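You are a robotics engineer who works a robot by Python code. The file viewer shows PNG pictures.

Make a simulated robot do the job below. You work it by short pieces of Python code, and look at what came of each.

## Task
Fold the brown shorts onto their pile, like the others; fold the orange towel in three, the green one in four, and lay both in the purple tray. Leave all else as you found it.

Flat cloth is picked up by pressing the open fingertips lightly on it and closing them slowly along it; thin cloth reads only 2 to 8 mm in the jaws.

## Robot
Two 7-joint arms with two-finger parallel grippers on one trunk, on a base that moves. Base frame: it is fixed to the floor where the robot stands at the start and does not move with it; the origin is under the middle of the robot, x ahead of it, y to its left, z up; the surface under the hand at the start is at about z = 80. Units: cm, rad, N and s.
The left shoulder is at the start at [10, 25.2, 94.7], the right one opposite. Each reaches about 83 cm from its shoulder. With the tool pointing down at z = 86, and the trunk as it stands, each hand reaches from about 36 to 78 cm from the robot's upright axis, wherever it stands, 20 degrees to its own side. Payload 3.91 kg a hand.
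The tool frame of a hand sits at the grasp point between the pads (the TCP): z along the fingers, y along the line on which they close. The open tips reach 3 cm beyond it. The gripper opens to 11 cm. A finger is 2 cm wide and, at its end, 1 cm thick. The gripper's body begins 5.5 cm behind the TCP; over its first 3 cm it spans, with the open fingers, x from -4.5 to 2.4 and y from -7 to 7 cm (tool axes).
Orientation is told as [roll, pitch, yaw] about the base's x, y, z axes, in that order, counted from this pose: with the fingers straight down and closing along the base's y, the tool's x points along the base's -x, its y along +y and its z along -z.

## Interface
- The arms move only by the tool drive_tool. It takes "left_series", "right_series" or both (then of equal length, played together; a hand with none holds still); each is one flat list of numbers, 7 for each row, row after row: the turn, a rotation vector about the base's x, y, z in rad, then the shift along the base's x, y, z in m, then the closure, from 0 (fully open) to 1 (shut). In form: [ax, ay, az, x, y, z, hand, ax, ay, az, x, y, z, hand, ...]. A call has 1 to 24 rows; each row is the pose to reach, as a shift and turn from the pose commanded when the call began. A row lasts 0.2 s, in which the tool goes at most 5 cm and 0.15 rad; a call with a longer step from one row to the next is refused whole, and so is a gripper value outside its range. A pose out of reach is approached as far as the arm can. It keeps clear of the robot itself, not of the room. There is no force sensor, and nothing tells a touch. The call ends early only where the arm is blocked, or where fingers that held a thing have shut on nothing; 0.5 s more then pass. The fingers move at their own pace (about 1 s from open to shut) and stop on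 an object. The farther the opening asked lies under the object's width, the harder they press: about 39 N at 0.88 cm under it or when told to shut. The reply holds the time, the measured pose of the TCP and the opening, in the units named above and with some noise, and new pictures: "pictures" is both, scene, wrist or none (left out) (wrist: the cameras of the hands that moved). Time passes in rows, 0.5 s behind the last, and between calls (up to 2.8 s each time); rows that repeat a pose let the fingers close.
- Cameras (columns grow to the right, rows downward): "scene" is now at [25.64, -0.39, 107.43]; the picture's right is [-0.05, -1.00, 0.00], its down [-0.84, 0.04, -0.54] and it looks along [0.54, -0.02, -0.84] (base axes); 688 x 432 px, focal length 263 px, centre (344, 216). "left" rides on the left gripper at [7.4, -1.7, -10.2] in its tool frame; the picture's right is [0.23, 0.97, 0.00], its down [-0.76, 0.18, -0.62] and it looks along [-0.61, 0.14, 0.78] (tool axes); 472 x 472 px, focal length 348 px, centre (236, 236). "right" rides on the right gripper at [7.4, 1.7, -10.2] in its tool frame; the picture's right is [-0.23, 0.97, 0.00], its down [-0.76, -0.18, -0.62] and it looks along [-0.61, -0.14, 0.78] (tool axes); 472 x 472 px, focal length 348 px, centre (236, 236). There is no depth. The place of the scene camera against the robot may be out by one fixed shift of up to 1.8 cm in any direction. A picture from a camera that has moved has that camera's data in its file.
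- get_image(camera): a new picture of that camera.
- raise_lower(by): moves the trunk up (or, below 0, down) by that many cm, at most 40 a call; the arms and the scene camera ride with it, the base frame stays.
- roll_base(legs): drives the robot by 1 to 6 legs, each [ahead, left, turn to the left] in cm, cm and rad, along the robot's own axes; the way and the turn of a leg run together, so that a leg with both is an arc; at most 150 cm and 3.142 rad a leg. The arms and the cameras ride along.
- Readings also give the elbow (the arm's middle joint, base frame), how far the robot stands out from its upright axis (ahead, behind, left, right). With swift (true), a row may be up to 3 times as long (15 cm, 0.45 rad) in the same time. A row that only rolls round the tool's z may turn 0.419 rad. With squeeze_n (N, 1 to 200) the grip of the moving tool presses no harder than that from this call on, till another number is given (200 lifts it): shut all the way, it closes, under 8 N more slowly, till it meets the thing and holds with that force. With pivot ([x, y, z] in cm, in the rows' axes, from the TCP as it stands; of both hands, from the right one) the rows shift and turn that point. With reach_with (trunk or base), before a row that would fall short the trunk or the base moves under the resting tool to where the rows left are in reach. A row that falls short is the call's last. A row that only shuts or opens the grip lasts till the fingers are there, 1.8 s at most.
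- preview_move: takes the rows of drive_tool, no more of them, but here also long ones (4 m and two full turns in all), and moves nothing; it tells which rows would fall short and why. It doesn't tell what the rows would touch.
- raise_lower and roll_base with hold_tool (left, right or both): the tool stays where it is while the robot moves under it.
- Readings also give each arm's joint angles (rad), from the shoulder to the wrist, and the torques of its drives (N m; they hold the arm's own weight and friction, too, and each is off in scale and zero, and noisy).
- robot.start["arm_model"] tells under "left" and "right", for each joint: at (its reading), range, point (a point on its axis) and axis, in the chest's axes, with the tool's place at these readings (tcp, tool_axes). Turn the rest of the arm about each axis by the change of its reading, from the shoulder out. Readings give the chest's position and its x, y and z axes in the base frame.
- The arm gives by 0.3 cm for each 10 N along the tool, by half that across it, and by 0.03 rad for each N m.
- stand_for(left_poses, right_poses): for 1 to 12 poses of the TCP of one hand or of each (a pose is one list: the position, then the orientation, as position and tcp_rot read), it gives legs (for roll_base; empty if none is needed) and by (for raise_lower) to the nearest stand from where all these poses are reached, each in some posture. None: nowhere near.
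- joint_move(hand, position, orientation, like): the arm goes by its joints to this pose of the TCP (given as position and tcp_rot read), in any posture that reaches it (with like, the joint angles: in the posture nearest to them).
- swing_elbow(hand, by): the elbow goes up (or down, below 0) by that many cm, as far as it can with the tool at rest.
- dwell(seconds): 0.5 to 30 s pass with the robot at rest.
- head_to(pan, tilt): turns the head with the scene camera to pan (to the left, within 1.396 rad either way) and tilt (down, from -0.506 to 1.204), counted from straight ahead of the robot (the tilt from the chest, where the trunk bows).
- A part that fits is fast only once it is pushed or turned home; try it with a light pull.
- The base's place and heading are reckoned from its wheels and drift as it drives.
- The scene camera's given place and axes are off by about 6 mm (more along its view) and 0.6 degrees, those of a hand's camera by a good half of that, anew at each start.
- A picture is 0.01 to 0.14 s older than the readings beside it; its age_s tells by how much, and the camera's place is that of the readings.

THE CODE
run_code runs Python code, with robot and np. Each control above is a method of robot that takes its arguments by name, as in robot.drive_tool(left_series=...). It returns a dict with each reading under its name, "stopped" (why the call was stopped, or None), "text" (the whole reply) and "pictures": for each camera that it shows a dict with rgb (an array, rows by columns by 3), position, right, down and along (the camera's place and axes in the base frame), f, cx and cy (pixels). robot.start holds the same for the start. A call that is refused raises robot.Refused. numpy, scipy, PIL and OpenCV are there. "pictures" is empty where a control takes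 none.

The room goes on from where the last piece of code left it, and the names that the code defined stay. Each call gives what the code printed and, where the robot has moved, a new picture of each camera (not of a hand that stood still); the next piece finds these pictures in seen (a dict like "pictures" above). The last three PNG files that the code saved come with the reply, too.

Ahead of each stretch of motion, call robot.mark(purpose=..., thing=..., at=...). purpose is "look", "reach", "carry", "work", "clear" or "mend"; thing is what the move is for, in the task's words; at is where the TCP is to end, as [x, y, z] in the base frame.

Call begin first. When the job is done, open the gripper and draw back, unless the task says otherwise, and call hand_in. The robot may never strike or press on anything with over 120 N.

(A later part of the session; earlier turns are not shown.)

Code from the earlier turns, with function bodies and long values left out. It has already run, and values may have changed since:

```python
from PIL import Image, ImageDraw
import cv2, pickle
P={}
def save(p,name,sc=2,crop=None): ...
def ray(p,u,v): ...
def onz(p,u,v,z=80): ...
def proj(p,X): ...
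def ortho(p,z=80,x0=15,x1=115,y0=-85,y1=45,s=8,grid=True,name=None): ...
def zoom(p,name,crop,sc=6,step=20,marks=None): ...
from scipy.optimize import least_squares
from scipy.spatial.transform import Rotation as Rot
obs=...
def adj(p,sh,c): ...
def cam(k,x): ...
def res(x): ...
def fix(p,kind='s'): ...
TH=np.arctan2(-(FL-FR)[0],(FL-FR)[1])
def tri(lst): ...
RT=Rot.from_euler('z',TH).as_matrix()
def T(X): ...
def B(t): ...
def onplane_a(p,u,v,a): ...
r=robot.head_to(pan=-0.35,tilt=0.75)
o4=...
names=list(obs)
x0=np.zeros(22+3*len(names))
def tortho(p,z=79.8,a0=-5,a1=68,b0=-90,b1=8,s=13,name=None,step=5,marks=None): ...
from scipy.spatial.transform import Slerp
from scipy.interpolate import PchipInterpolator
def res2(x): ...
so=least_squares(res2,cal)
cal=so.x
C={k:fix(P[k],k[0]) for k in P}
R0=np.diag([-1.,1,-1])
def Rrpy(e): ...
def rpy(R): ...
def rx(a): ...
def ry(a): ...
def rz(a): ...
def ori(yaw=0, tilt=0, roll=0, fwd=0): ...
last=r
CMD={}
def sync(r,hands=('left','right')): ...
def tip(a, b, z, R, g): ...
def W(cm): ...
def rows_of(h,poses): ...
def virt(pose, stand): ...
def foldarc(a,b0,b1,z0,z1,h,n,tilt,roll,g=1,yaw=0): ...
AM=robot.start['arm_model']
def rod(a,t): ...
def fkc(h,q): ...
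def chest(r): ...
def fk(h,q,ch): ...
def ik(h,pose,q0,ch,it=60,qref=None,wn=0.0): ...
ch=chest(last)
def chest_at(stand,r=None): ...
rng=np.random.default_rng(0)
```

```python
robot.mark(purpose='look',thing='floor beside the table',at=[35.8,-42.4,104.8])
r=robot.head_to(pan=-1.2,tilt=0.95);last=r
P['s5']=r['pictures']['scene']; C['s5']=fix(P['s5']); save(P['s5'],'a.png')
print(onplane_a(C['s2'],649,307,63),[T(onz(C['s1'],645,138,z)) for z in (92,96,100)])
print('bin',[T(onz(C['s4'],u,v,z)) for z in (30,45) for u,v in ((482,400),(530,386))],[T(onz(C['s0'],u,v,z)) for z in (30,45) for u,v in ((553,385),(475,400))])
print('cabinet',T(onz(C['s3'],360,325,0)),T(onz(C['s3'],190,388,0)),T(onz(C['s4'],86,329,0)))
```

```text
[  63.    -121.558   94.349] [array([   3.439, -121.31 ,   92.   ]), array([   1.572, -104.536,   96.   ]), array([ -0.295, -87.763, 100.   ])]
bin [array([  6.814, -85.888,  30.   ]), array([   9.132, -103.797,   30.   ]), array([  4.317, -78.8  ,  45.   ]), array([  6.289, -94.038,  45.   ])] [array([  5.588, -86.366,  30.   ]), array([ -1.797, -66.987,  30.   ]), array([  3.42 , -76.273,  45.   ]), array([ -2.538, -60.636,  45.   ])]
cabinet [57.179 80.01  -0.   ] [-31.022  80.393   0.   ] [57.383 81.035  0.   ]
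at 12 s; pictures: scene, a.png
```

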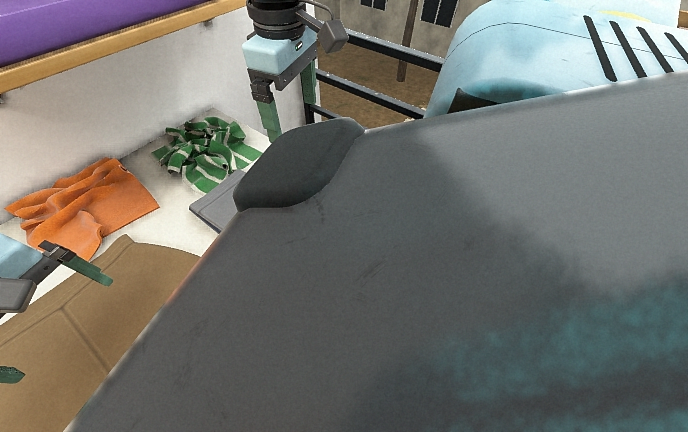

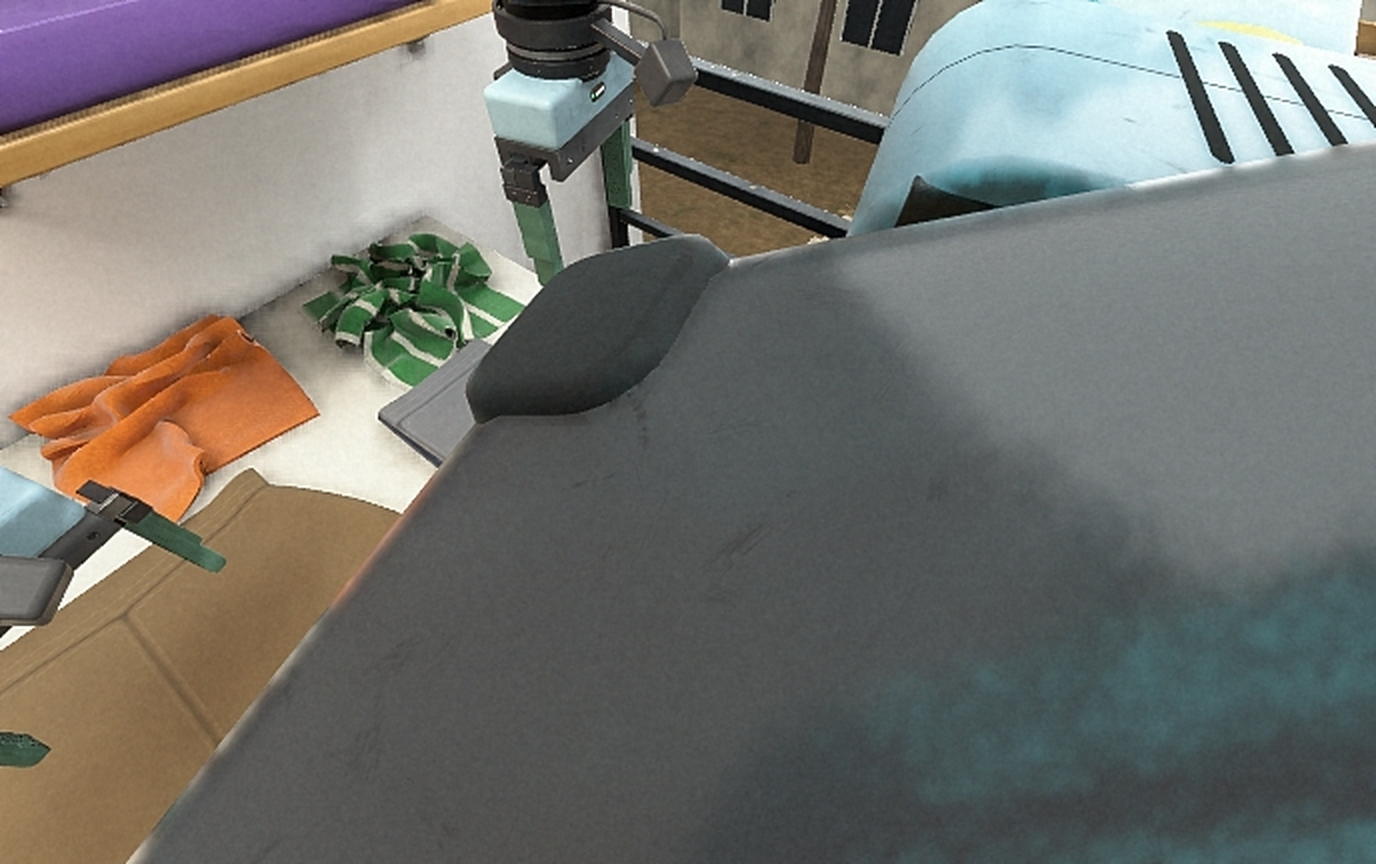

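```python
print('white bin hinge',T(tri([(C['s0'],(551,407)),(C['s4'],(481,421))])))
def segd(p,q,r_,s):
    t=np.linspace(0,1,15)[:,None];A=p+(q-p)*t;Bb=r_+(s-r_)*t
    return np.linalg.norm(A[:,None]-Bb[None],axis=2).min()
def armd(pl,tl,pr,tr):
    Ls=[(pl[1],pl[3]),(pl[3],pl[5]),(pl[5],tl)];Rs=[(pr[1],pr[3]),(pr[3],pr[5]),(pr[5],tr)]
    return min(segd(*a,*b) for a in Ls for b in Rs)
QO=[1.6,.6,-1.5,1.4,1.4,-1.0,1.1]
def check(st,L,Rr,r=None):
    c2=chest_at(st,r)
    ql,el,pl=ik('left',L,QO,c2,120,QO,.2);qr,er,pr=ik('right',Rr,QO,c2,120,QO,.2)
    print(st,'err %.1f %.1f'%(el,er),'dist %.1f'%armd(pl,L[0],pr,Rr[0]),'\n   ',ql,T(pl[3]),'\n   ',qr,T(pr[3]))
    return ql,qr
for st in [(-33,-24,.26),(-33,-20,.26)]: ql,qr=check(st,tip(5.5,-3.5,80,ori(),0),tip(35,-13,80,ori(0,28),0))
for st in [(-33,-50,.26),(-33,-54,.26),(-33,-54,.35)]: check(st,tip(5.5,-48,81,ori(0,0,30),0),tip(35,-39,81,ori(0,28,30),0))
st=(-33,-22,.26);c2=chest_at(st)
qr,e,_=ik('right',tip(32,-13,89,ori(0,28),0),QO,c2,120,QO,.2);print(qr,e)
q0=np.array(last['right_joint angles'])
for s in np.linspace(0,1,9):
    p,R,pts,_=fk('right',q0+(qr-q0)*s,c2);print(T(p),T(pts[5]),T(pts[3]))
```

```text
white bin hinge [  0.197 -78.518  39.964]
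(-33, -24, 0.26) err 0.0 0.0 dist 21.4 
    [ 1.806  0.533 -1.679  1.928  1.308 -1.433  1.166] [ -9.119  23.232 106.974] 
    [ 1.825  0.122 -1.696  1.03   0.979 -1.188  1.342] [ 10.838 -39.584 106.823]
(-33, -20, 0.26) err 0.0 0.0 dist 21.4 
    [ 1.807  0.425 -1.687  1.899  1.308 -1.443  1.245] [ -6.973  24.349 106.686] 
    [ 1.817  0.254 -1.678  1.186  0.944 -1.206  1.362] [ 11.502 -39.952 106.702]
(-33, -50, 0.26) err 0.0 0.0 dist 12.0 
    [ 1.848 -0.341 -1.839  1.312  1.38  -1.849  1.432] [ -1.535 -29.932 107.716] 
    [ 1.635  0.412 -1.431  1.329  0.868 -0.837  1.456] [ 10.152 -75.599 102.193]
(-33, -54, 0.26) err 0.0 0.0 dist 12.1 
    [ 1.872 -0.221 -1.846  1.45   1.378 -1.836  1.451] [ -0.983 -29.924 108.158] 
    [ 1.661  0.296 -1.457  1.214  0.871 -0.828  1.472] [ 10.369 -75.662 102.51 ]
(-33, -54, 0.35) err 0.0 0.0 dist 13.3 
    [ 1.862 -0.322 -1.851  1.358  1.353 -1.832  1.369] [ -3.35  -30.526 108.054] 
    [ 1.624  0.441 -1.414  1.347  0.81  -0.87   1.545] [ 12.205 -76.634 102.04 ]
[ 1.958  0.269 -1.631  1.363  1.032 -1.389  1.425] 5.3227852995187576e-05
[ 11.948 -53.952 104.812] [ 11.819 -53.906 123.813] [-12.002 -72.063 131.258]
[ 14.778 -56.945 101.346] [ 13.619 -59.439 120.148] [-12.4   -75.593 123.967]
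[ 17.607 -56.806  96.297] [ 16.109 -61.32  114.693] [-10.675 -76.554 116.446]
[ 20.64  -53.112  91.113] [ 19.373 -58.967 109.146] [ -7.029 -74.934 109.882]
[ 23.615 -46.408  87.135] [ 22.788 -52.698 105.045] [ -2.079 -70.978 105.26 ]
[ 26.132 -37.899  85.124] [ 25.352 -43.567 103.244] [  3.27  -65.131 103.193]
[ 28.019 -28.931  85.249] [ 26.168 -33.017 103.713] [  8.011 -57.975 103.82 ]
[ 29.435 -20.502  87.416] [ 24.855 -22.472 105.752] [ 11.224 -50.142 106.81 ]
[ 30.592 -13.     91.649] [ 21.674 -13.004 108.428] [ 12.246 -42.239 111.441]
at 12 s; pictures: none, as the robot has not moved
```

```python
def stand_now(r=None):
    r=r or last;x,y,hd=r['robot x, y, heading'];t=T([x,y,0]);return np.array([t[0],t[1],hd-TH])
def leg_to(st):
    s=stand_now();d=rz(-np.degrees(s[2]))@np.array([st[0]-s[0],st[1]-s[1],0]);return [float(d[0]),float(d[1]),float(st[2]-s[2])]
def brief(r):
    print('t',r['time'],'stopped',r['stopped'],'stand',stand_now(r))
    for h in ('left','right'):
        p=np.array(r[h+'_position']);R=Rrpy(r[h+'_tcp_rot'])
        print(' ',h,'tips',T(p+3*R[:,2]),'err',(p-CMD[h][0])@RT,'w',r[h+'_grip_width'],'elbow',T(r[h+'_elbow']),'q',r[h+'_joint angles'])
    std=('time','left_','right_','trunk travel','robot x','stands out','chest','head pan')
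    for l in r['text'].split('\n'):
        if not l.startswith(std): print('  >>',l)
robot.mark(purpose='reach',thing='brown shorts',at=B([5.5,-3.5,83]).tolist())
r=robot.head_to(pan=-0.35,tilt=1.1)
r=robot.roll_base(legs=[leg_to((-33,-23,.26))]);last=r;sync(r);brief(r)
P['s6']=r['pictures']['scene']; C['s6']=fix(P['s6']); save(P['s6'],'a.png'); tortho(C['s6'],z=80.3,name='b.png')
```

```text
t 15.2 stopped None stand [-33.599 -22.356   0.253]
  left tips [ 15.532 -13.019  92.67 ] err [0. 0. 0.] w 10.99 elbow [ -1.979  11.654 119.5  ] q [2.215, 0.08, -1.796, 1.428, 1.787, -1.401, 1.311]
  right tips [ 11.728 -54.335 101.85 ] err [0. 0. 0.] w 10.99 elbow [-12.184 -72.527 131.2  ] q [0.541, 2.114, -0.086, 2.168, 2.03, -1.281, 0.48]
at 15 s; pictures: scene, right, left, a.png, b.png
```

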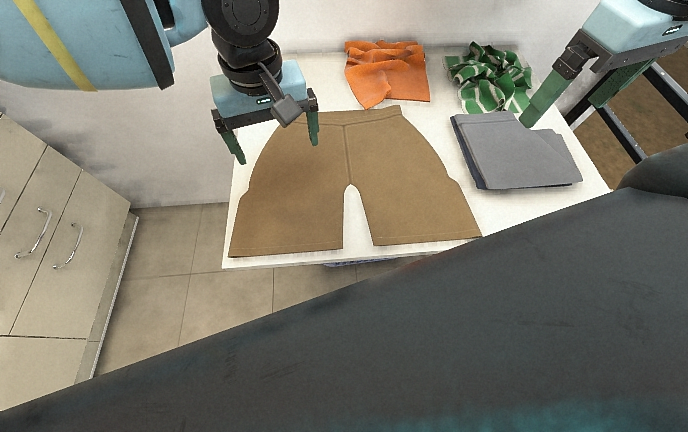

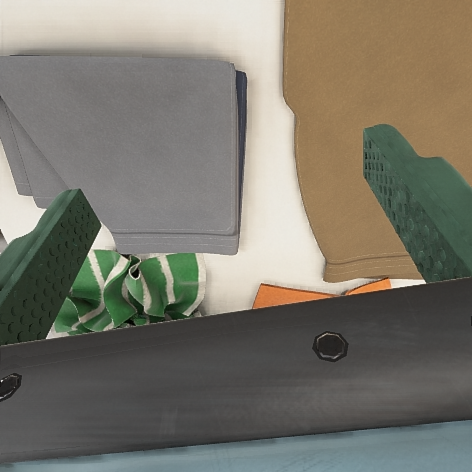

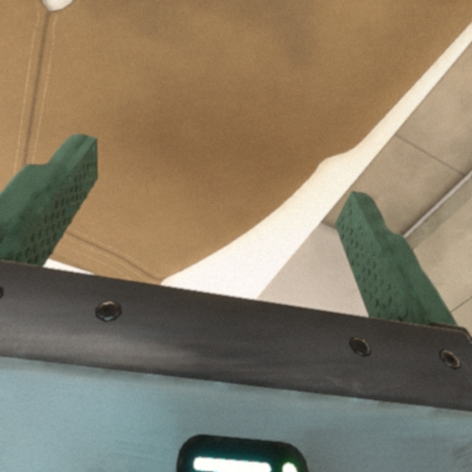

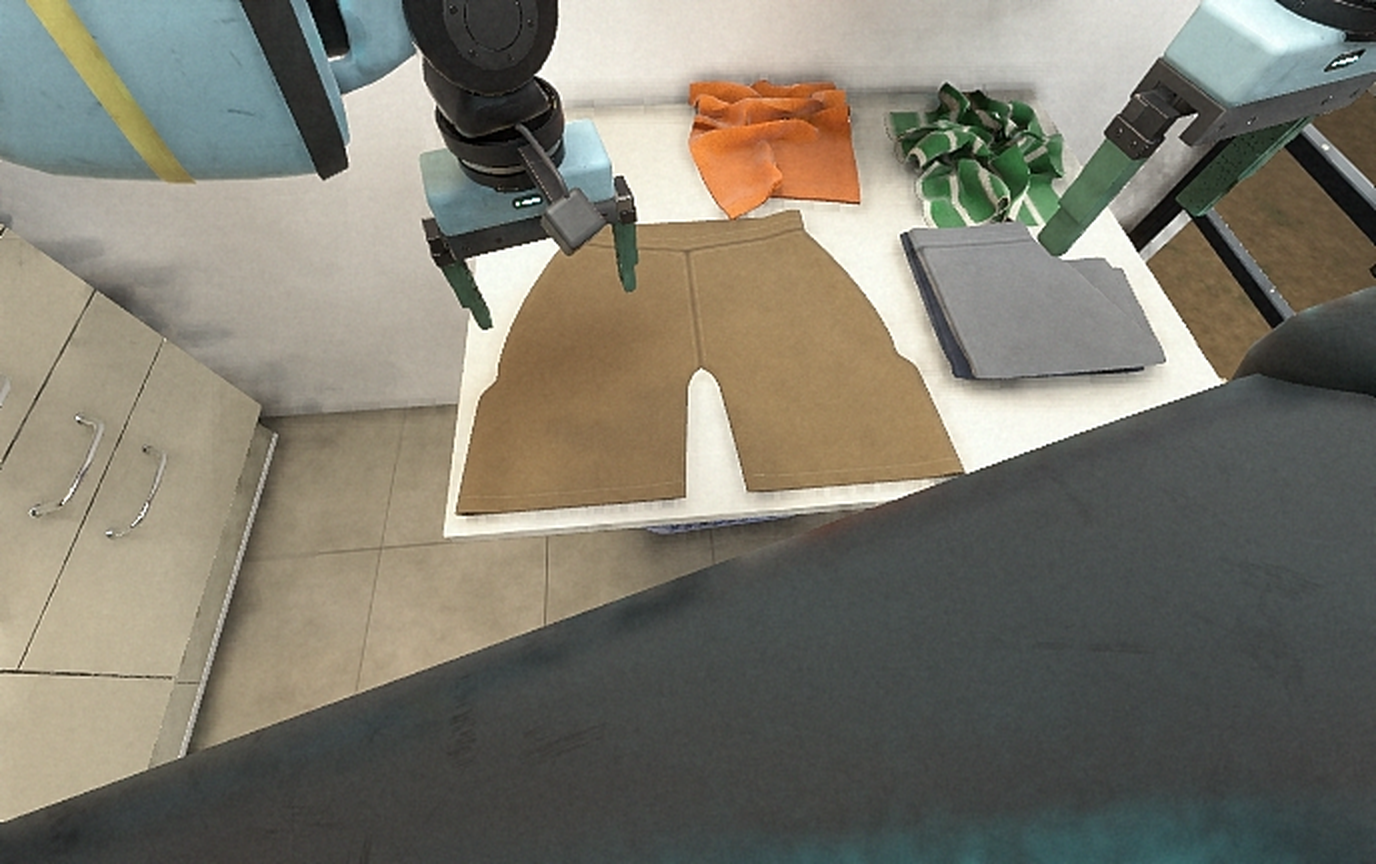

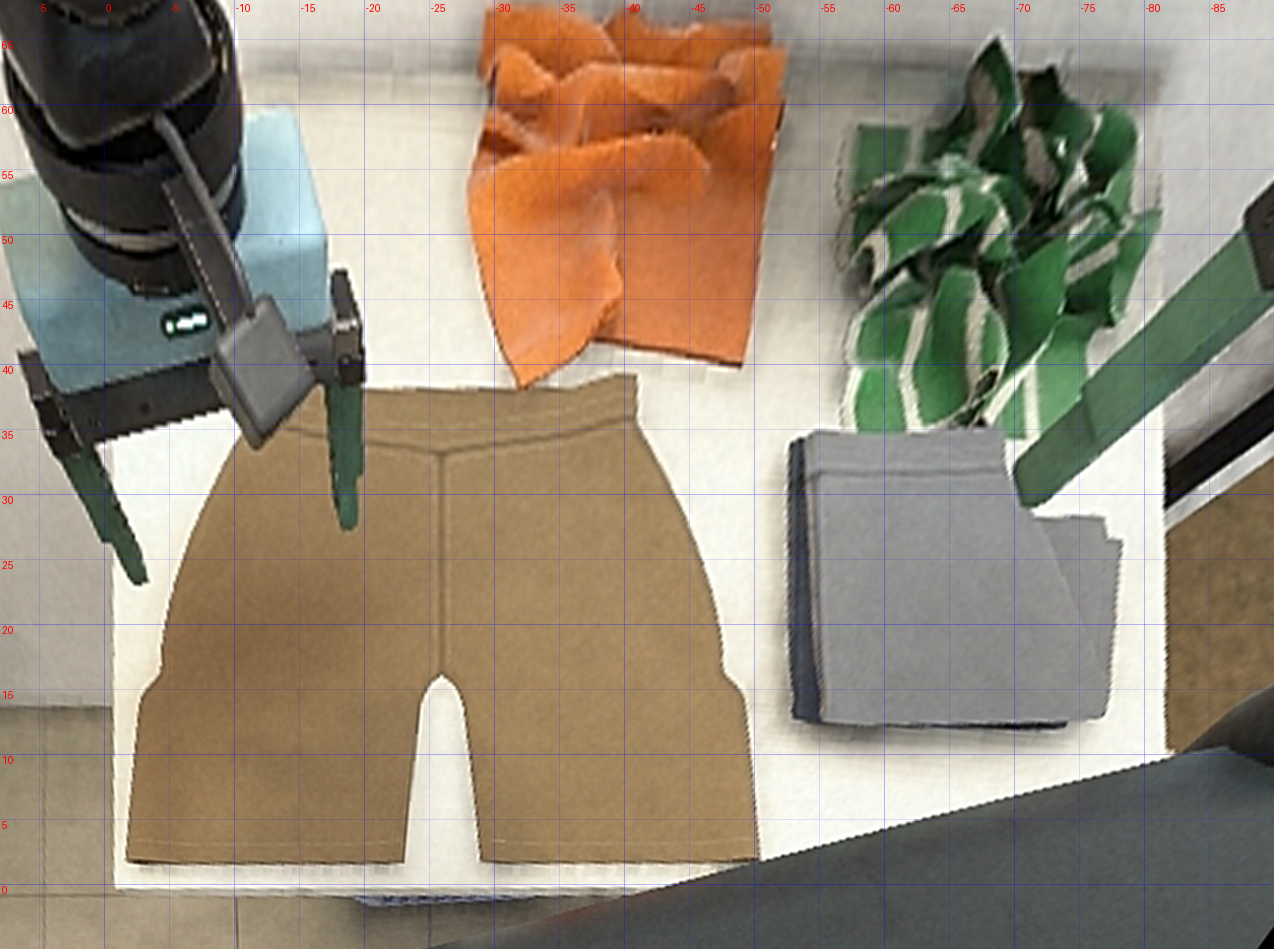

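```python
from scipy.interpolate import CubicSpline
def dense(start,wps):
    ps=[start]+list(wps)
    d=[max(np.linalg.norm(ps[i+1][0]-ps[i][0]),33*Rot.from_matrix(ps[i+1][1]@ps[i][1].T).magnitude(),1e-3) for i in range(len(ps)-1)]
    s=np.r_[0,np.cumsum(d)];f=PchipInterpolator(s,np.array([p[0] for p in ps]));sl=Slerp(s,Rot.from_matrix([p[1] for p in ps]));g=[p[2] for p in ps]
    return (lambda u:[f(u*s[-1]),sl(min(u*s[-1],s[-1])).as_matrix(),float(np.interp(u*s[-1],s,g))]),s[-1]
def ease(n,k=.6):
    t=np.arange(1,n+1)/n;return np.clip((1-k)*t+k*(3*t*t-2*t**3),0,1)
def stepok(start,ps,v):
    ps=[start]+ps
    return all(np.linalg.norm(b[0]-a[0])<=v and Rot.from_matrix(b[1]@a[1].T).magnitude()<=.145 for a,b in zip(ps,ps[1:]))
def plan(left=None,right=None,v=4.5,n=1,start=None):
    st=start or CMD
    F={h:dense(st[h],w)[0] for h,w in (('left',left),('right',right)) if w}
    while True:
        out={h:[F[h](u) for u in ease(n)] for h in F}
        if all(stepok(st[h],out[h],v) for h in out): return out
        n+=1
def cat(*pl):
    return {h:sum([p[h] for p in pl],[]) for h in pl[0]}
def ends(pl): return {**CMD,**{h:pl[h][-1] for h in pl}}
def prev(pl,k=1):
    n=len(next(iter(pl.values())));k=max(k,int(np.ceil(n/24)));idx=list(range(n-1,-1,-k))[::-1]
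    q=robot.preview_move(**{h+'_series':rows_of(h,[pl[h][i] for i in idx]) for h in pl});print('preview',n,'rows:',q['text']);return q
def run(pl,pictures='none',quiet=False,**kw):
    global last
    n=len(next(iter(pl.values())));nch=int(np.ceil(n/24));bd=np.linspace(0,n,nch+1).round().astype(int)
    for i,j in zip(bd,bd[1:]):
        r=robot.drive_tool(**{h+'_series':rows_of(h,pl[h][i:j]) for h in pl},pictures=pictures if j==n else 'none',**kw);last=r
        for h in pl: CMD[h]=list(pl[h][j-1])
        if r['stopped'] or any(np.linalg.norm(np.array(r[h+'_position'])-CMD[h][0])>1.5 for h in pl):
            brief(r);sync(r,list(pl));raise RuntimeError('short: '+str(r['stopped']))
    if not quiet: brief(r)
    return r
def snap(c,key=None):
    q=robot.get_image(camera=c);p=q['pictures'][c]
    if key: P[key]=p;C[key]=fixn(p,c[0])
    return fixn(p,c[0])
def fixn(p,kind):
    if kind=='s': return adj(p,rz(np.degrees(last['robot x, y, heading'][2]))@cal[:3],cal[3:9])
    return fix(p,kind)
snap('left','l1');snap('right','r1')
pl=plan(left=[tip(5,-3.8,87,ori(),W(3.6))]);prev(pl);run(pl)
pose=tip(32,-14,94,ori(0,28),0)
qr,e,_=ik('right',pose,QO,chest(last),120,QO,.2);print(qr,e)
q0=np.array(last['right_joint angles'])
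for s in np.linspace(0,1,7):
    p,R,pts,_=fk('right',q0+(qr-q0)*s,chest(last));print(T(p),T(pts[5]),T(pts[3]))
r=robot.joint_move(hand='right',position=pose[0].tolist(),orientation=rpy(pose[1]).tolist(),like=qr.tolist());last=r;sync(r,['right']);brief(r)
snap('left','l2');snap('right','r2')
```

```text
preview 5 rows: every row is in reach
t 16.8 stopped None stand [-33.586 -22.404   0.253]
  left tips [ 4.997 -3.977 87.   ] err [ 0.006 -0.186  0.   ] w 3.6 elbow [ -7.032  22.914 117.99 ] q [2.196, 0.454, -1.908, 1.99, 1.602, -1.274, 1.246]
  right tips [ 11.789 -54.564 101.8  ] err [ 0.062 -0.232 -0.05 ] w 10.99 elbow [-12.262 -72.662 131.1  ] q [0.548, 2.114, -0.086, 2.166, 2.033, -1.285, 0.48]
  >> left joints allow a turn about the tool's z of: [4.189, -1.745]
[ 2.044  0.289 -1.6    1.392  1.104 -1.451  1.396] 4.145708130620544e-05
[ 11.777 -54.597 104.795] [ 11.684 -54.565 123.797] [-12.225 -72.671 131.087]
[ 15.434 -57.623 100.353] [ 14.094 -60.973 119.01 ] [-12.314 -76.775 121.37 ]
[ 19.496 -54.873  94.231] [ 18.054 -60.623 112.284] [ -8.521 -76.32  112.085]
[ 23.765 -46.587  89.66 ] [ 22.831 -53.232 107.438] [ -1.923 -71.604 105.899]
[ 27.187 -35.256  88.508] [ 26.082 -40.889 106.622] [  5.313 -63.612 104.399]
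[ 29.331 -23.826  90.915] [ 25.768 -26.845 109.335] [ 10.71  -53.733 107.623]
[ 30.592 -14.     96.649] [ 21.674 -14.004 113.428] [ 12.328 -43.412 114.145]
t 21.4 stopped None stand [-33.586 -22.404   0.253]
  left tips [ 5.007 -3.974 87.02 ] err [ 0.016 -0.183  0.02 ] w 3.6 elbow [ -7.016  22.814 118.01 ] q [2.196, 0.452, -1.908, 1.988, 1.602, -1.274, 1.246]
  right tips [ 32.015 -14.021  93.992] err [0. 0. 0.] w 10.99 elbow [ 12.268 -43.466 113.02 ] q [2.0, 0.29, -1.539, 1.391, 1.058, -1.485, 1.377]
at 21 s; pictures: scene, right, left
```

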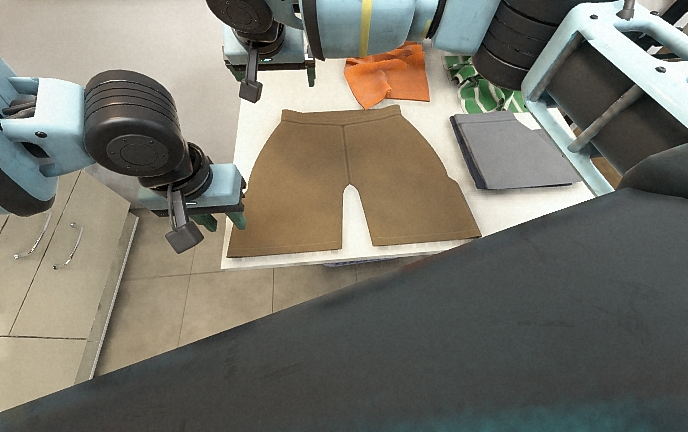

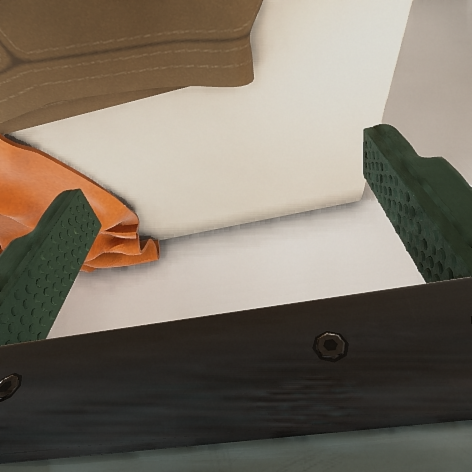

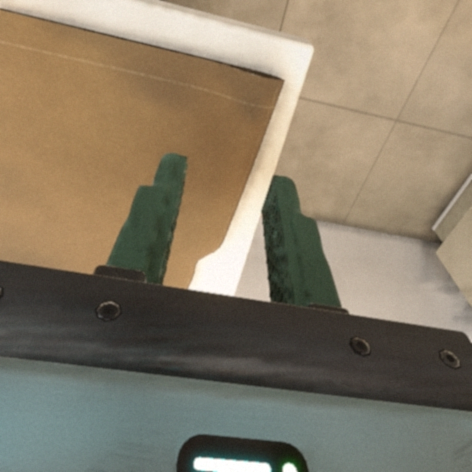

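```python
P['s7']=seen['scene'];C['s7']=fixn(P['s7'],'s');C['s6']=fixn(P['s6'],'s')
print('table corner',T(tri([(C['l2'],(314,45)),(C['s7'],(221,269.5))])),T(tri([(C['l2'],(314,45)),(C['s0'],(65,251))])))
print('hem corner',T(tri([(C['l2'],(285,79)),(C['s7'],(227.5,257))])))
print('waist corner',T(tri([(C['r2'],(254,81)),(C['s7'],(282,109.5))])))
print('table BL',T(onz(C['r2'],361,200,80.2)))
tortho(C['l2'],z=80.4,a0=-3,a1=22,b0=-20,b1=5,s=30,step=1,name='a.png');tortho(C['r2'],z=80.6,a0=28,a1=65,b0=-38,b1=2,s=22,step=2,name='b.png')
```

```text
table corner [-0.225 -0.743 79.786] [-0.057 -0.865 80.049]
hem corner [ 1.629 -1.985 80.762]
waist corner [ 37.445 -11.831  82.544]
table BL [63.867 -1.003 80.2  ]
at 21 s; pictures: a.png, b.png
```

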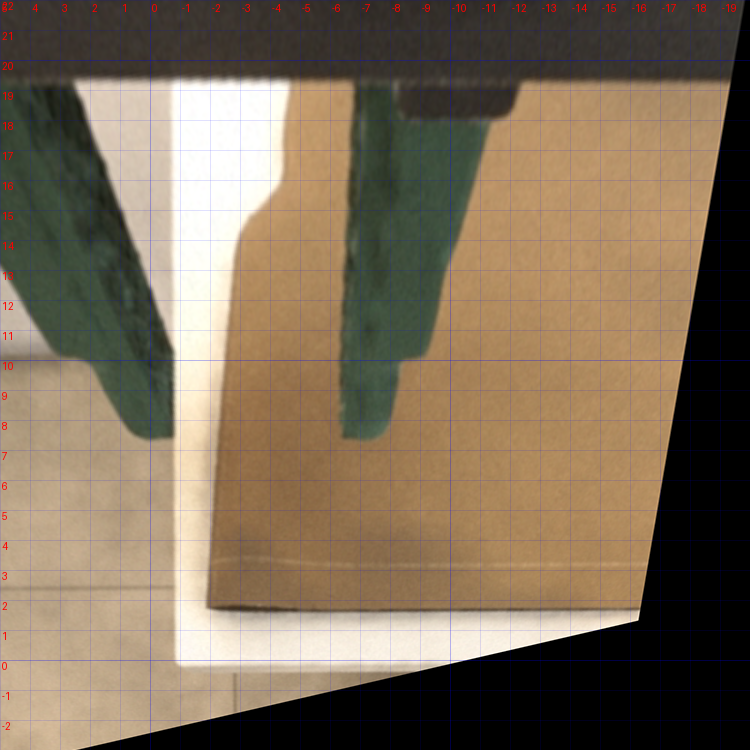

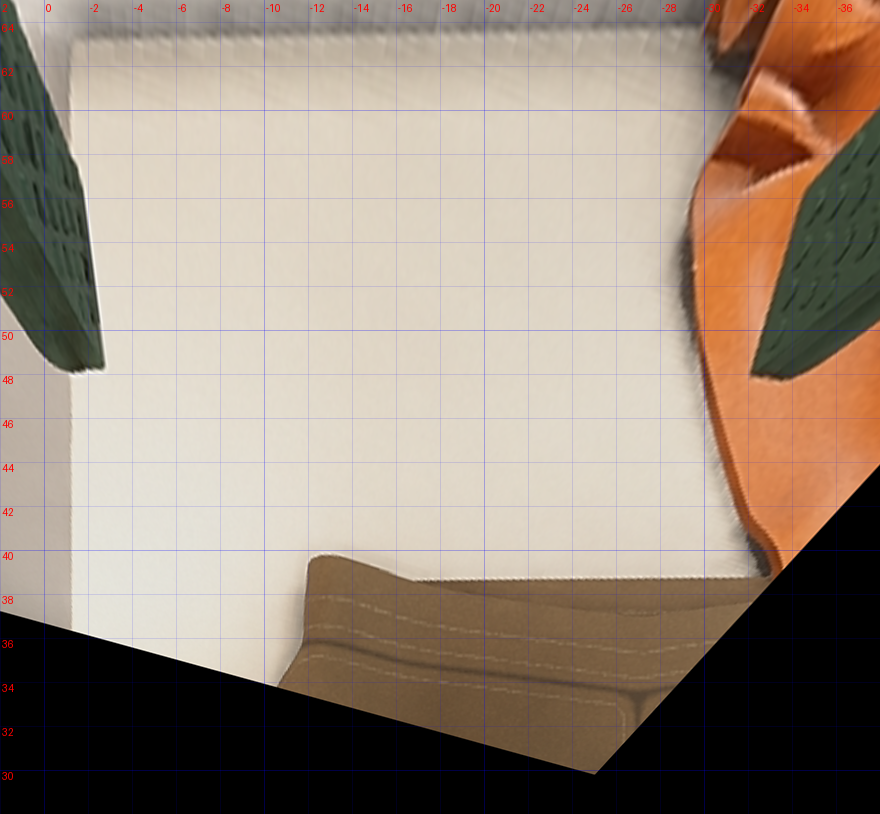

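```python
def force(h,r,r0):
    p,R,pts,axs=fk(h,r[h+'_joint angles'],chest(r));J=np.cross(axs,(p+3*R[:,2]-pts)/100)
    return np.linalg.lstsq(J,-(np.array(r[h+'_joint torques'])-r0[h+'_joint torques']),rcond=None)[0]@RT
sync(last)
CMD['left'][2]=W(3.6)
gL=(4.8,-4.0);gR=(35.3,-13.3)
pl=plan(left=[tip(*gL,83,ori(),W(3.6)),tip(*gL,80.1,ori(),W(3.6))],right=[tip(gR[0]-.5,gR[1],85,ori(0,28),W(3.6)),tip(*gR,80.4,ori(0,28),W(3.6))],v=2.5)
prev(pl);r=run(pl);print(r['left_joint torques'],r['right_joint torques'])
```

```text
preview 8 rows: every row is in reach
t 23.3 stopped None stand [-33.596 -22.407   0.253]
  left tips [ 4.701 -4.044 80.21 ] err [-0.113 -0.029  0.11 ] w 3.6 elbow [ -6.456  22.343 113.8  ] q [2.059, 0.429, -1.979, 1.941, 1.445, -1.187, 1.269]
  right tips [ 35.289 -13.242  81.272] err [-0.03   0.07   0.861] w 3.6 elbow [ 10.918 -39.986 106.38 ] q [1.799, 0.18, -1.609, 1.091, 0.918, -1.241, 1.311]
  >> left joints allow a turn about the tool's z of: [4.189, -1.745]
  >> right joints allow a turn about the tool's z of: [2.443, -4.363]
[16.53, -0.61, 7.1, 0.12, 0.09, 0.1, 0.04] [12.71, 0.16, 2.49, 0.99, 0.65, -0.04, 0.23]
at 23 s; pictures: scene, right, left
```

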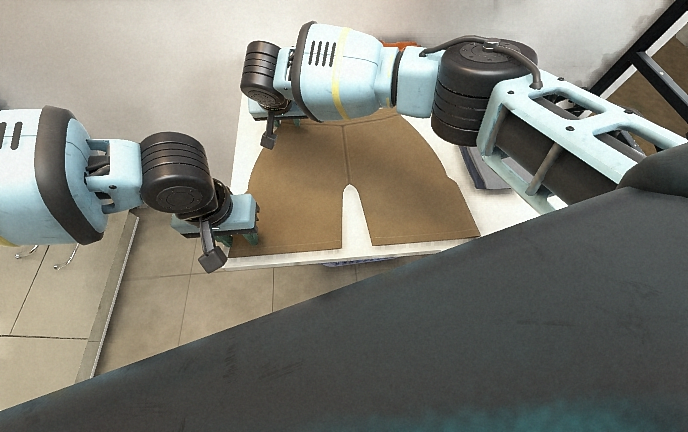

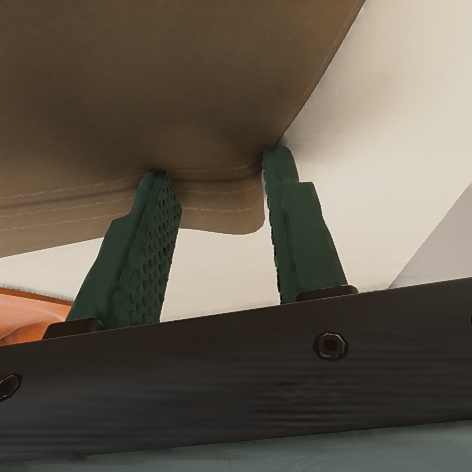

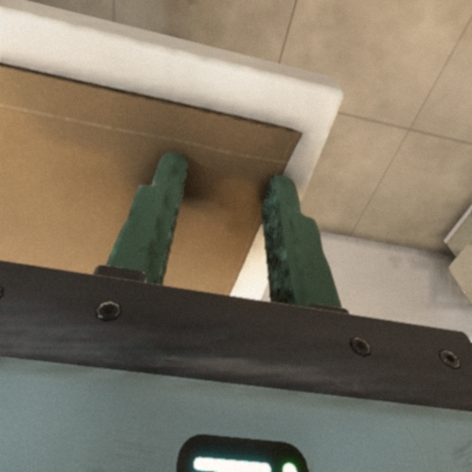

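```python
robot.mark(purpose='work',thing='brown shorts',at=B([4.8,-8,88]).tolist())
n=6
pl={'left':[tip(gL[0],gL[1]-1.3*(i+1)/n,79.95,ori(),W(3.6*(1-(i+1)/n))) for i in range(n)],
    'right':[tip(gR[0],gR[1]-1.3*(i+1)/n,80.85,ori(0,28),W(3.6*(1-(i+1)/n))) for i in range(n)]}
for h in pl: pl[h]+=[pl[h][-1]]
r=run(pl)
pl=plan(left=[tip(gL[0],-7,85.5,ori(),1)],right=[tip(gR[0],-15.6,84.5,ori(0,28),1)],v=2)
r=run(pl)
```

```text
t 25.0 stopped None stand [-33.589 -22.395   0.253]
  left tips [ 4.876 -5.253 80.19 ] err [0.055 0.053 0.24 ] w 0.41 elbow [ -5.776  21.261 113.99 ] q [2.063, 0.389, -1.983, 1.929, 1.449, -1.183, 1.299]
  right tips [ 35.223 -14.336  81.256] err [-0.086  0.259  0.401] w 0.78 elbow [ 11.219 -41.468 106.4  ] q [1.796, 0.223, -1.606, 1.145, 0.915, -1.243, 1.316]
  >> left joints allow a turn about the tool's z of: [4.189, -1.745]
  >> right joints allow a turn about the tool's z of: [2.443, -4.363]
t 26.3 stopped None stand [-33.596 -22.407   0.253]
  left tips [ 4.794 -7.054 85.48 ] err [-0.015 -0.045 -0.02 ] w 0.41 elbow [ -5.382  20.559 117.01 ] q [2.164, 0.368, -1.911, 1.967, 1.569, -1.251, 1.319]
  right tips [ 35.221 -15.657  84.576] err [-0.069 -0.051  0.081] w 0.75 elbow [ 11.788 -43.179 108.21 ] q [1.864, 0.279, -1.599, 1.236, 0.965, -1.302, 1.318]
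  >> left joints allow a turn about the tool's z of: [4.189, -1.571]
  >> right joints allow a turn about the tool's z of: [2.443, -4.363]
at 27 s; pictures: scene, right, left
```

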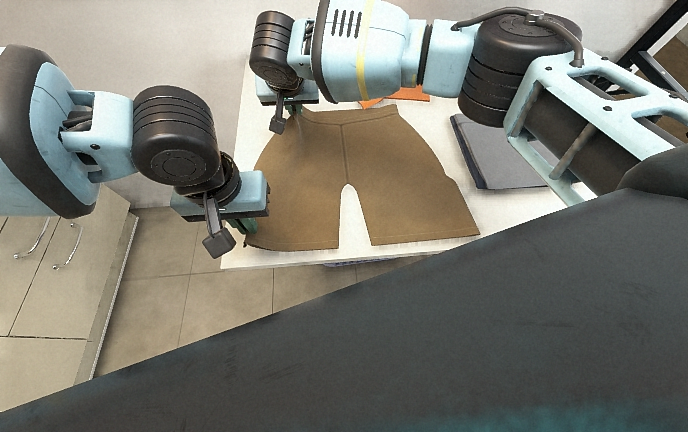

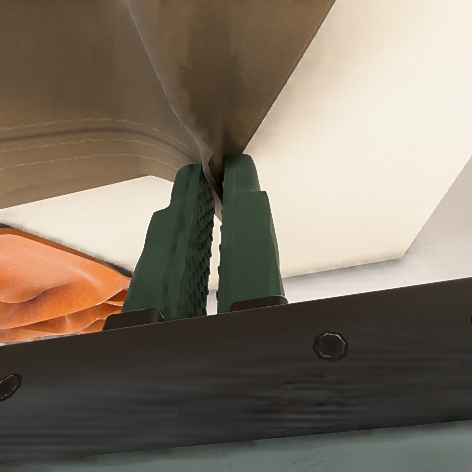

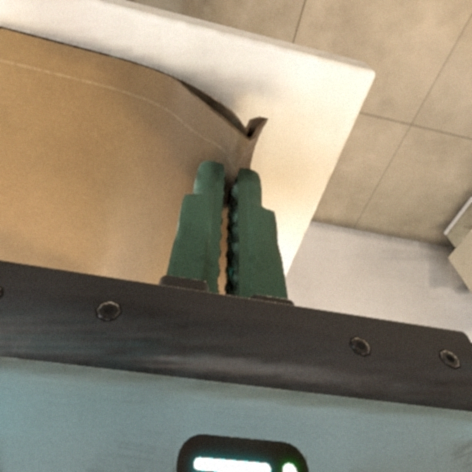

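```python
tortho(fixn(seen['scene'],'s'),z=80.3,a0=-3,a1=45,b0=-55,b1=3,s=18,name='a.png')
s0=stand_now()
for D in (15,17):
  st=(s0[0],s0[1]-D,s0[2])
  for rollL in (15,25,35):
    L=[tip(4.8,-13-D,92,ori(0,0,5),1),tip(4.8,-39,88,ori(0,0,rollL*.7),1),tip(4.8,-44.5,82.3,ori(0,0,rollL),1)]
    Rr=[tip(35.3,-16.5-D,86,ori(0,28,10),1),tip(35.3,-34.5,85,ori(0,28,25),1),tip(35.3,-35.5,83,ori(0,28,35),1)]
    q=robot.preview_move(left_series=rows_of('left',[virt(p,st) for p in L]),right_series=rows_of('right',[virt(p,st) for p in Rr]));print(D,rollL,q['text'])
    check(st,L[-1],Rr[-1])
```

```text
15 15 left hand would fall short: row 3 (row 3: the arm would meet the robot's body; short by 4.1 cm and 0.035 rad; no clear posture reaches the last pose from here; it does with the base -7.1 cm ahead and -7.1 to the left; it does with the tool turned by [-0.244, 0.07, 0.0] rad about the base axes; with reach_with the robot looks for a place from which the rows are in reach)
(np.float64(-33.596081617739344), np.float64(-37.40676808498405), np.float64(0.25295170304337733)) err 2.3 0.0 dist 15.5 
    [ 1.594 -0.371 -1.488  1.278  1.072 -1.938  1.406] [ -3.829 -19.056 101.386] 
    [ 1.588  0.689 -1.355  1.534  0.974 -0.754  1.358] [  8.077 -72.213 102.6  ]
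15 25 left hand would fall short: row 3 (row 3: the arm would meet the robot's body; short by 8.3 cm and 0.14 rad; no clear posture reaches the last pose from here; it does with the base 0.0 cm ahead and -10.0 to the left; it does with the tool turned by [-0.506, 0.14, 0.0] rad about the base axes; with reach_with the robot looks for a place from which the rows are in reach)
(np.float64(-33.596081617739344), np.float64(-37.40676808498405), np.float64(0.25295170304337733)) err 3.7 0.0 dist 16.7 
    [ 1.599 -0.371 -1.529  1.336  1.041 -1.977  1.39 ] [ -3.827 -19.063 101.395] 
    [ 1.588  0.689 -1.355  1.534  0.974 -0.754  1.358] [  8.077 -72.213 102.6  ]
15 35 left hand would fall short: row 2, 3 (row 2: the arm would meet the robot's body; short by 2.1 cm and 0.052 rad; no clear posture reaches the last pose from here; it does with the base 0.0 cm ahead and -20.0 to the left; with reach_with the robot looks for a place from which the rows are in reach)
(np.float64(-33.596081617739344), np.float64(-37.40676808498405), np.float64(0.25295170304337733)) err 6.3 0.0 dist 17.0 
    [ 1.657 -0.371 -1.613  1.341  1.105 -1.977  1.422] [ -3.258 -18.912 102.76 ] 
    [ 1.588  0.689 -1.355  1.534  0.974 -0.754  1.358] [  8.077 -72.213 102.6  ]
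17 15 left hand would fall short: row 3 (row 3: the arm would meet the robot's body; short by 2.0 cm and 0.017 rad; no clear posture reaches the last pose from here; it does with the base -7.1 cm ahead and -7.1 to the left; it does with the tool turned by [-0.244, 0.07, 0.0] rad about the base axes; with reach_with the robot looks for a place from which the rows are in reach)
(np.float64(-33.596081617739344), np.float64(-39.40676808498405), np.float64(0.25295170304337733)) err 0.0 0.0 dist 15.5 
    [ 1.858 -0.368 -1.736  1.321  1.405 -1.693  1.455] [ -1.683 -20.362 108.161] 
    [ 1.595  0.638 -1.358  1.504  0.95  -0.768  1.383] [  8.599 -72.583 102.364]
17 25 left hand would fall short: row 3 (row 3: the arm would meet the robot's body; short by 6.1 cm and 0.105 rad; no clear posture reaches the last pose from here; it does with the base -7.1 cm ahead and -7.1 to the left; it does with the tool turned by [-0.506, 0.14, 0.0] rad about the base axes; with reach_with the robot looks for a place from which the rows are in reach)
(np.float64(-33.596081617739344), np.float64(-39.40676808498405), np.float64(0.25295170304337733)) err 2.8 0.0 dist 15.2 
    [ 1.676 -0.371 -1.608  1.294  1.149 -1.977  1.437] [ -3.055 -20.859 103.298] 
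    [ 1.595  0.638 -1.358  1.504  0.95  -0.768  1.383] [  8.599 -72.583 102.364]
17 35 left hand would fall short: row 3 (row 3: the arm would meet the robot's body; short by 8.5 cm and 0.175 rad; no clear posture reaches the last pose from here; it does with the base 0.0 cm ahead and -10.0 to the left; it does with the tool turned by [-0.506, 0.14, 0.0] rad about the base axes; with reach_with the robot looks for a place from which the rows are in reach)
(np.float64(-33.596081617739344), np.float64(-39.40676808498405), np.float64(0.25295170304337733)) err 4.9 0.0 dist 16.0 
    [ 1.695 -0.371 -1.65   1.327  1.158 -1.977  1.428] [ -2.906 -20.812 103.708] 
    [ 1.595  0.638 -1.358  1.504  0.95  -0.768  1.383] [  8.599 -72.583 102.364]
at 27 s; pictures: scene, a.png
```

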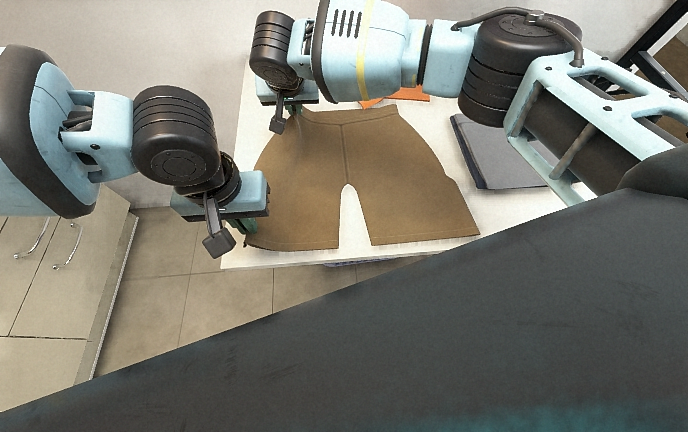

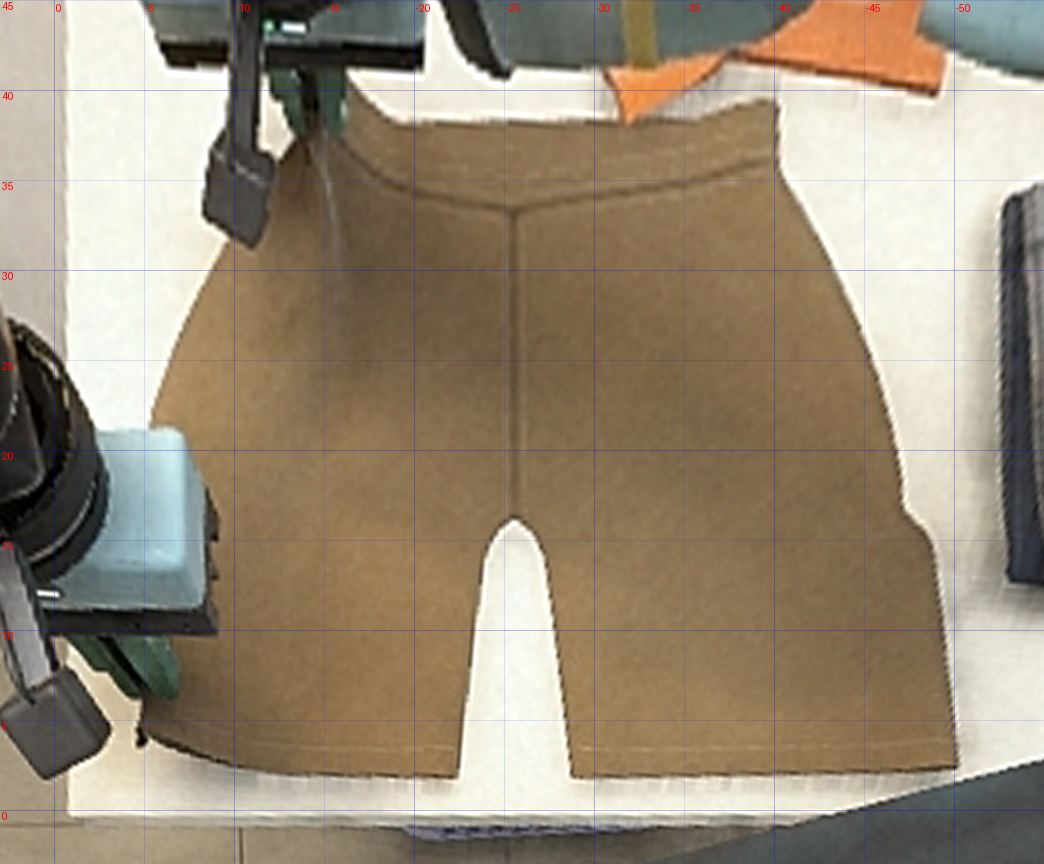

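```python
FB=-25.5
def arcH(th,r=18.6): 
    return tip(4.8,FB+r*np.cos(np.radians(th)),80.6+r*np.sin(np.radians(th)),ori(0,0,0),1)
def arcW(th,r=9.8,roll=0): 
    return tip(35.3,FB+r*np.cos(np.radians(th)),81.3+r*np.sin(np.radians(th)),ori(0,28,roll),1)
up=plan(left=[arcH(t) for t in (35,55,72,86)],right=[arcW(t,roll=ro) for t,ro in ((40,3),(60,8),(80,14),(98,20))],v=3)
prev(up)
for D in (24,26,28):
  st=(s0[0],s0[1]-D,s0[2])
  for rollL in (25,35):
    L=[up['left'][-1],tip(4.8,-39,93,ori(0,0,rollL*.6),1),tip(4.8,-44.5,82.3,ori(0,0,rollL),1)]
    Rr=[up['right'][-1],tip(35.3,-32.5,88,ori(0,28,28),1),tip(35.3,-35.5,83,ori(0,28,35),1)]
    q=robot.preview_move(left_series=rows_of('left',[virt(p,st) for p in L]),right_series=rows_of('right',[virt(p,st) for p in Rr]));print(D,rollL,q['text'])
_=check(st,L[-1],Rr[-1]);_=check(st,L[0],Rr[0]);_=check(s0,L[0],Rr[0])
for pz in Rr:
    q,e,pts=ik('right',pz,QO,chest_at(st),120,QO,.2);print(T(pts[5]),T(pts[3]))
```

```text
preview 11 rows: every row is in reach
24 25 every row is in reach
24 35 left hand would fall short: row 3 (row 3: the arm would meet the robot's body; short by 3.2 cm and 0.07 rad; no clear posture reaches the last pose from here; it does with the base -7.1 cm ahead and -7.1 to the left; it does with the tool turned by [-0.244, 0.07, 0.0] rad about the base axes; with reach_with the robot looks for a place from which the rows are in reach)
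26 25 every row is in reach
26 35 left hand would fall short: row 3 (row 3: the arm would meet the robot's body; short by 0.8 cm and 0.017 rad; no clear posture reaches the last pose from here; it does with the base -7.1 cm ahead and -7.1 to the left; it does with the tool turned by [-0.244, 0.07, 0.0] rad about the base axes; with reach_with the robot looks for a place from which the rows are in reach)
28 25 every row is in reach
28 35 every row is in reach
(np.float64(-33.596081617739344), np.float64(-50.40676808498405), np.float64(0.25295170304337733)) err 0.0 0.0 dist 12.8 
    [ 1.895 -0.27  -1.86   1.428  1.409 -1.913  1.47 ] [ -1.068 -27.987 108.694] 
    [ 1.653  0.338 -1.405  1.26   0.887 -0.789  1.469] [ 10.298 -73.587 102.321]
(np.float64(-33.596081617739344), np.float64(-50.40676808498405), np.float64(0.25295170304337733)) err 0.0 0.0 dist 22.1 
    [ 2.111  0.703 -1.435  2.013  1.704 -1.713  1.065] [-12.5     0.92  116.403] 
    [ 1.943 -0.058 -1.556  0.826  1.132 -1.038  1.338] [  9.529 -60.184 110.951]
[-33.596 -22.407   0.253] err 0.0 0.0 dist 22.1 
    [ 2.161 -0.087 -1.472  1.641  1.703 -1.649  1.482] [ -0.888   6.014 118.357] 
    [ 1.828  0.789 -1.418  1.657  1.097 -1.089  1.28 ] [  8.729 -59.758 109.138]
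[ 24.973 -33.514 109.26 ] [  9.529 -60.184 110.951]
[ 24.974 -41.625 105.152] [ 11.402 -69.284 107.016]
[ 24.974 -46.647  98.912] [ 10.298 -73.587 102.321]
at 27 s; pictures: scene
```

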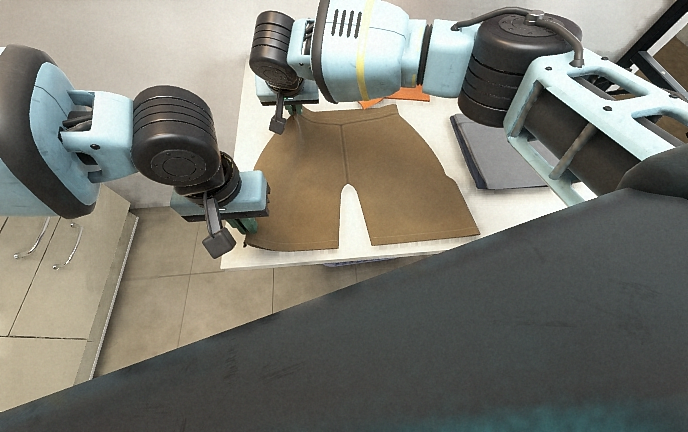

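```python
def arcW(th,r=9.8,roll=0,tilt=34): 
    return tip(35.3,FB+r*np.cos(np.radians(th)),81.3+r*np.sin(np.radians(th)),ori(0,tilt,roll),1)
robot.mark(purpose='work',thing='brown shorts',at=B([4.8,-44,84]).tolist())
up=plan(left=[arcH(t) for t in (35,55,72,86)],right=[arcW(t,roll=ro,tilt=ti) for t,ro,ti in ((40,3,30),(60,8,32),(80,13,34),(96,18,34))],v=3)
r=run(up)
r=robot.head_to(pan=-0.1,tilt=0.9)
save(r['pictures']['scene'],'a.png')
r=robot.roll_base(legs=[leg_to((s0[0],s0[1]-26.5,s0[2]))],hold_tool='both');last=r;brief(r);sync(r)
```

```text
t 29.2 stopped None stand [-33.596 -22.407   0.253]
  left tips [  4.837 -24.27   99.16 ] err [ 0.022 -0.062  0.005] w 0.41 elbow [ -2.058   5.807 123.89 ] q [2.351, -0.086, -1.644, 1.642, 1.874, -1.45, 1.44]
  right tips [ 35.298 -26.547  91.1  ] err [-0.008 -0.024  0.048] w 0.23 elbow [  8.774 -59.585 109.4  ] q [1.848, 0.785, -1.478, 1.726, 0.934, -1.093, 1.414]
  >> left joints allow a turn about the tool's z of: [4.363, -1.745]
  >> right joints allow a turn about the tool's z of: [2.793, -4.887]
t 36.5 stopped None stand [-32.851 -48.978   0.26 ]
  left tips [  4.906 -24.286  99.11 ] err [ 0.112 -0.09  -0.045] w 0.41 elbow [-12.505   1.084 122.49 ] q [2.354, 0.661, -1.728, 2.014, 1.819, -1.506, 1.065]
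  right tips [ 35.325 -26.596  90.987] err [ 0.033 -0.064 -0.052] w 0.23 elbow [ 10.083 -60.189 109.6  ] q [1.894, -0.014, -1.504, 0.965, 0.902, -1.112, 1.456]
at 37 s; pictures: scene, right, left, a.png
```

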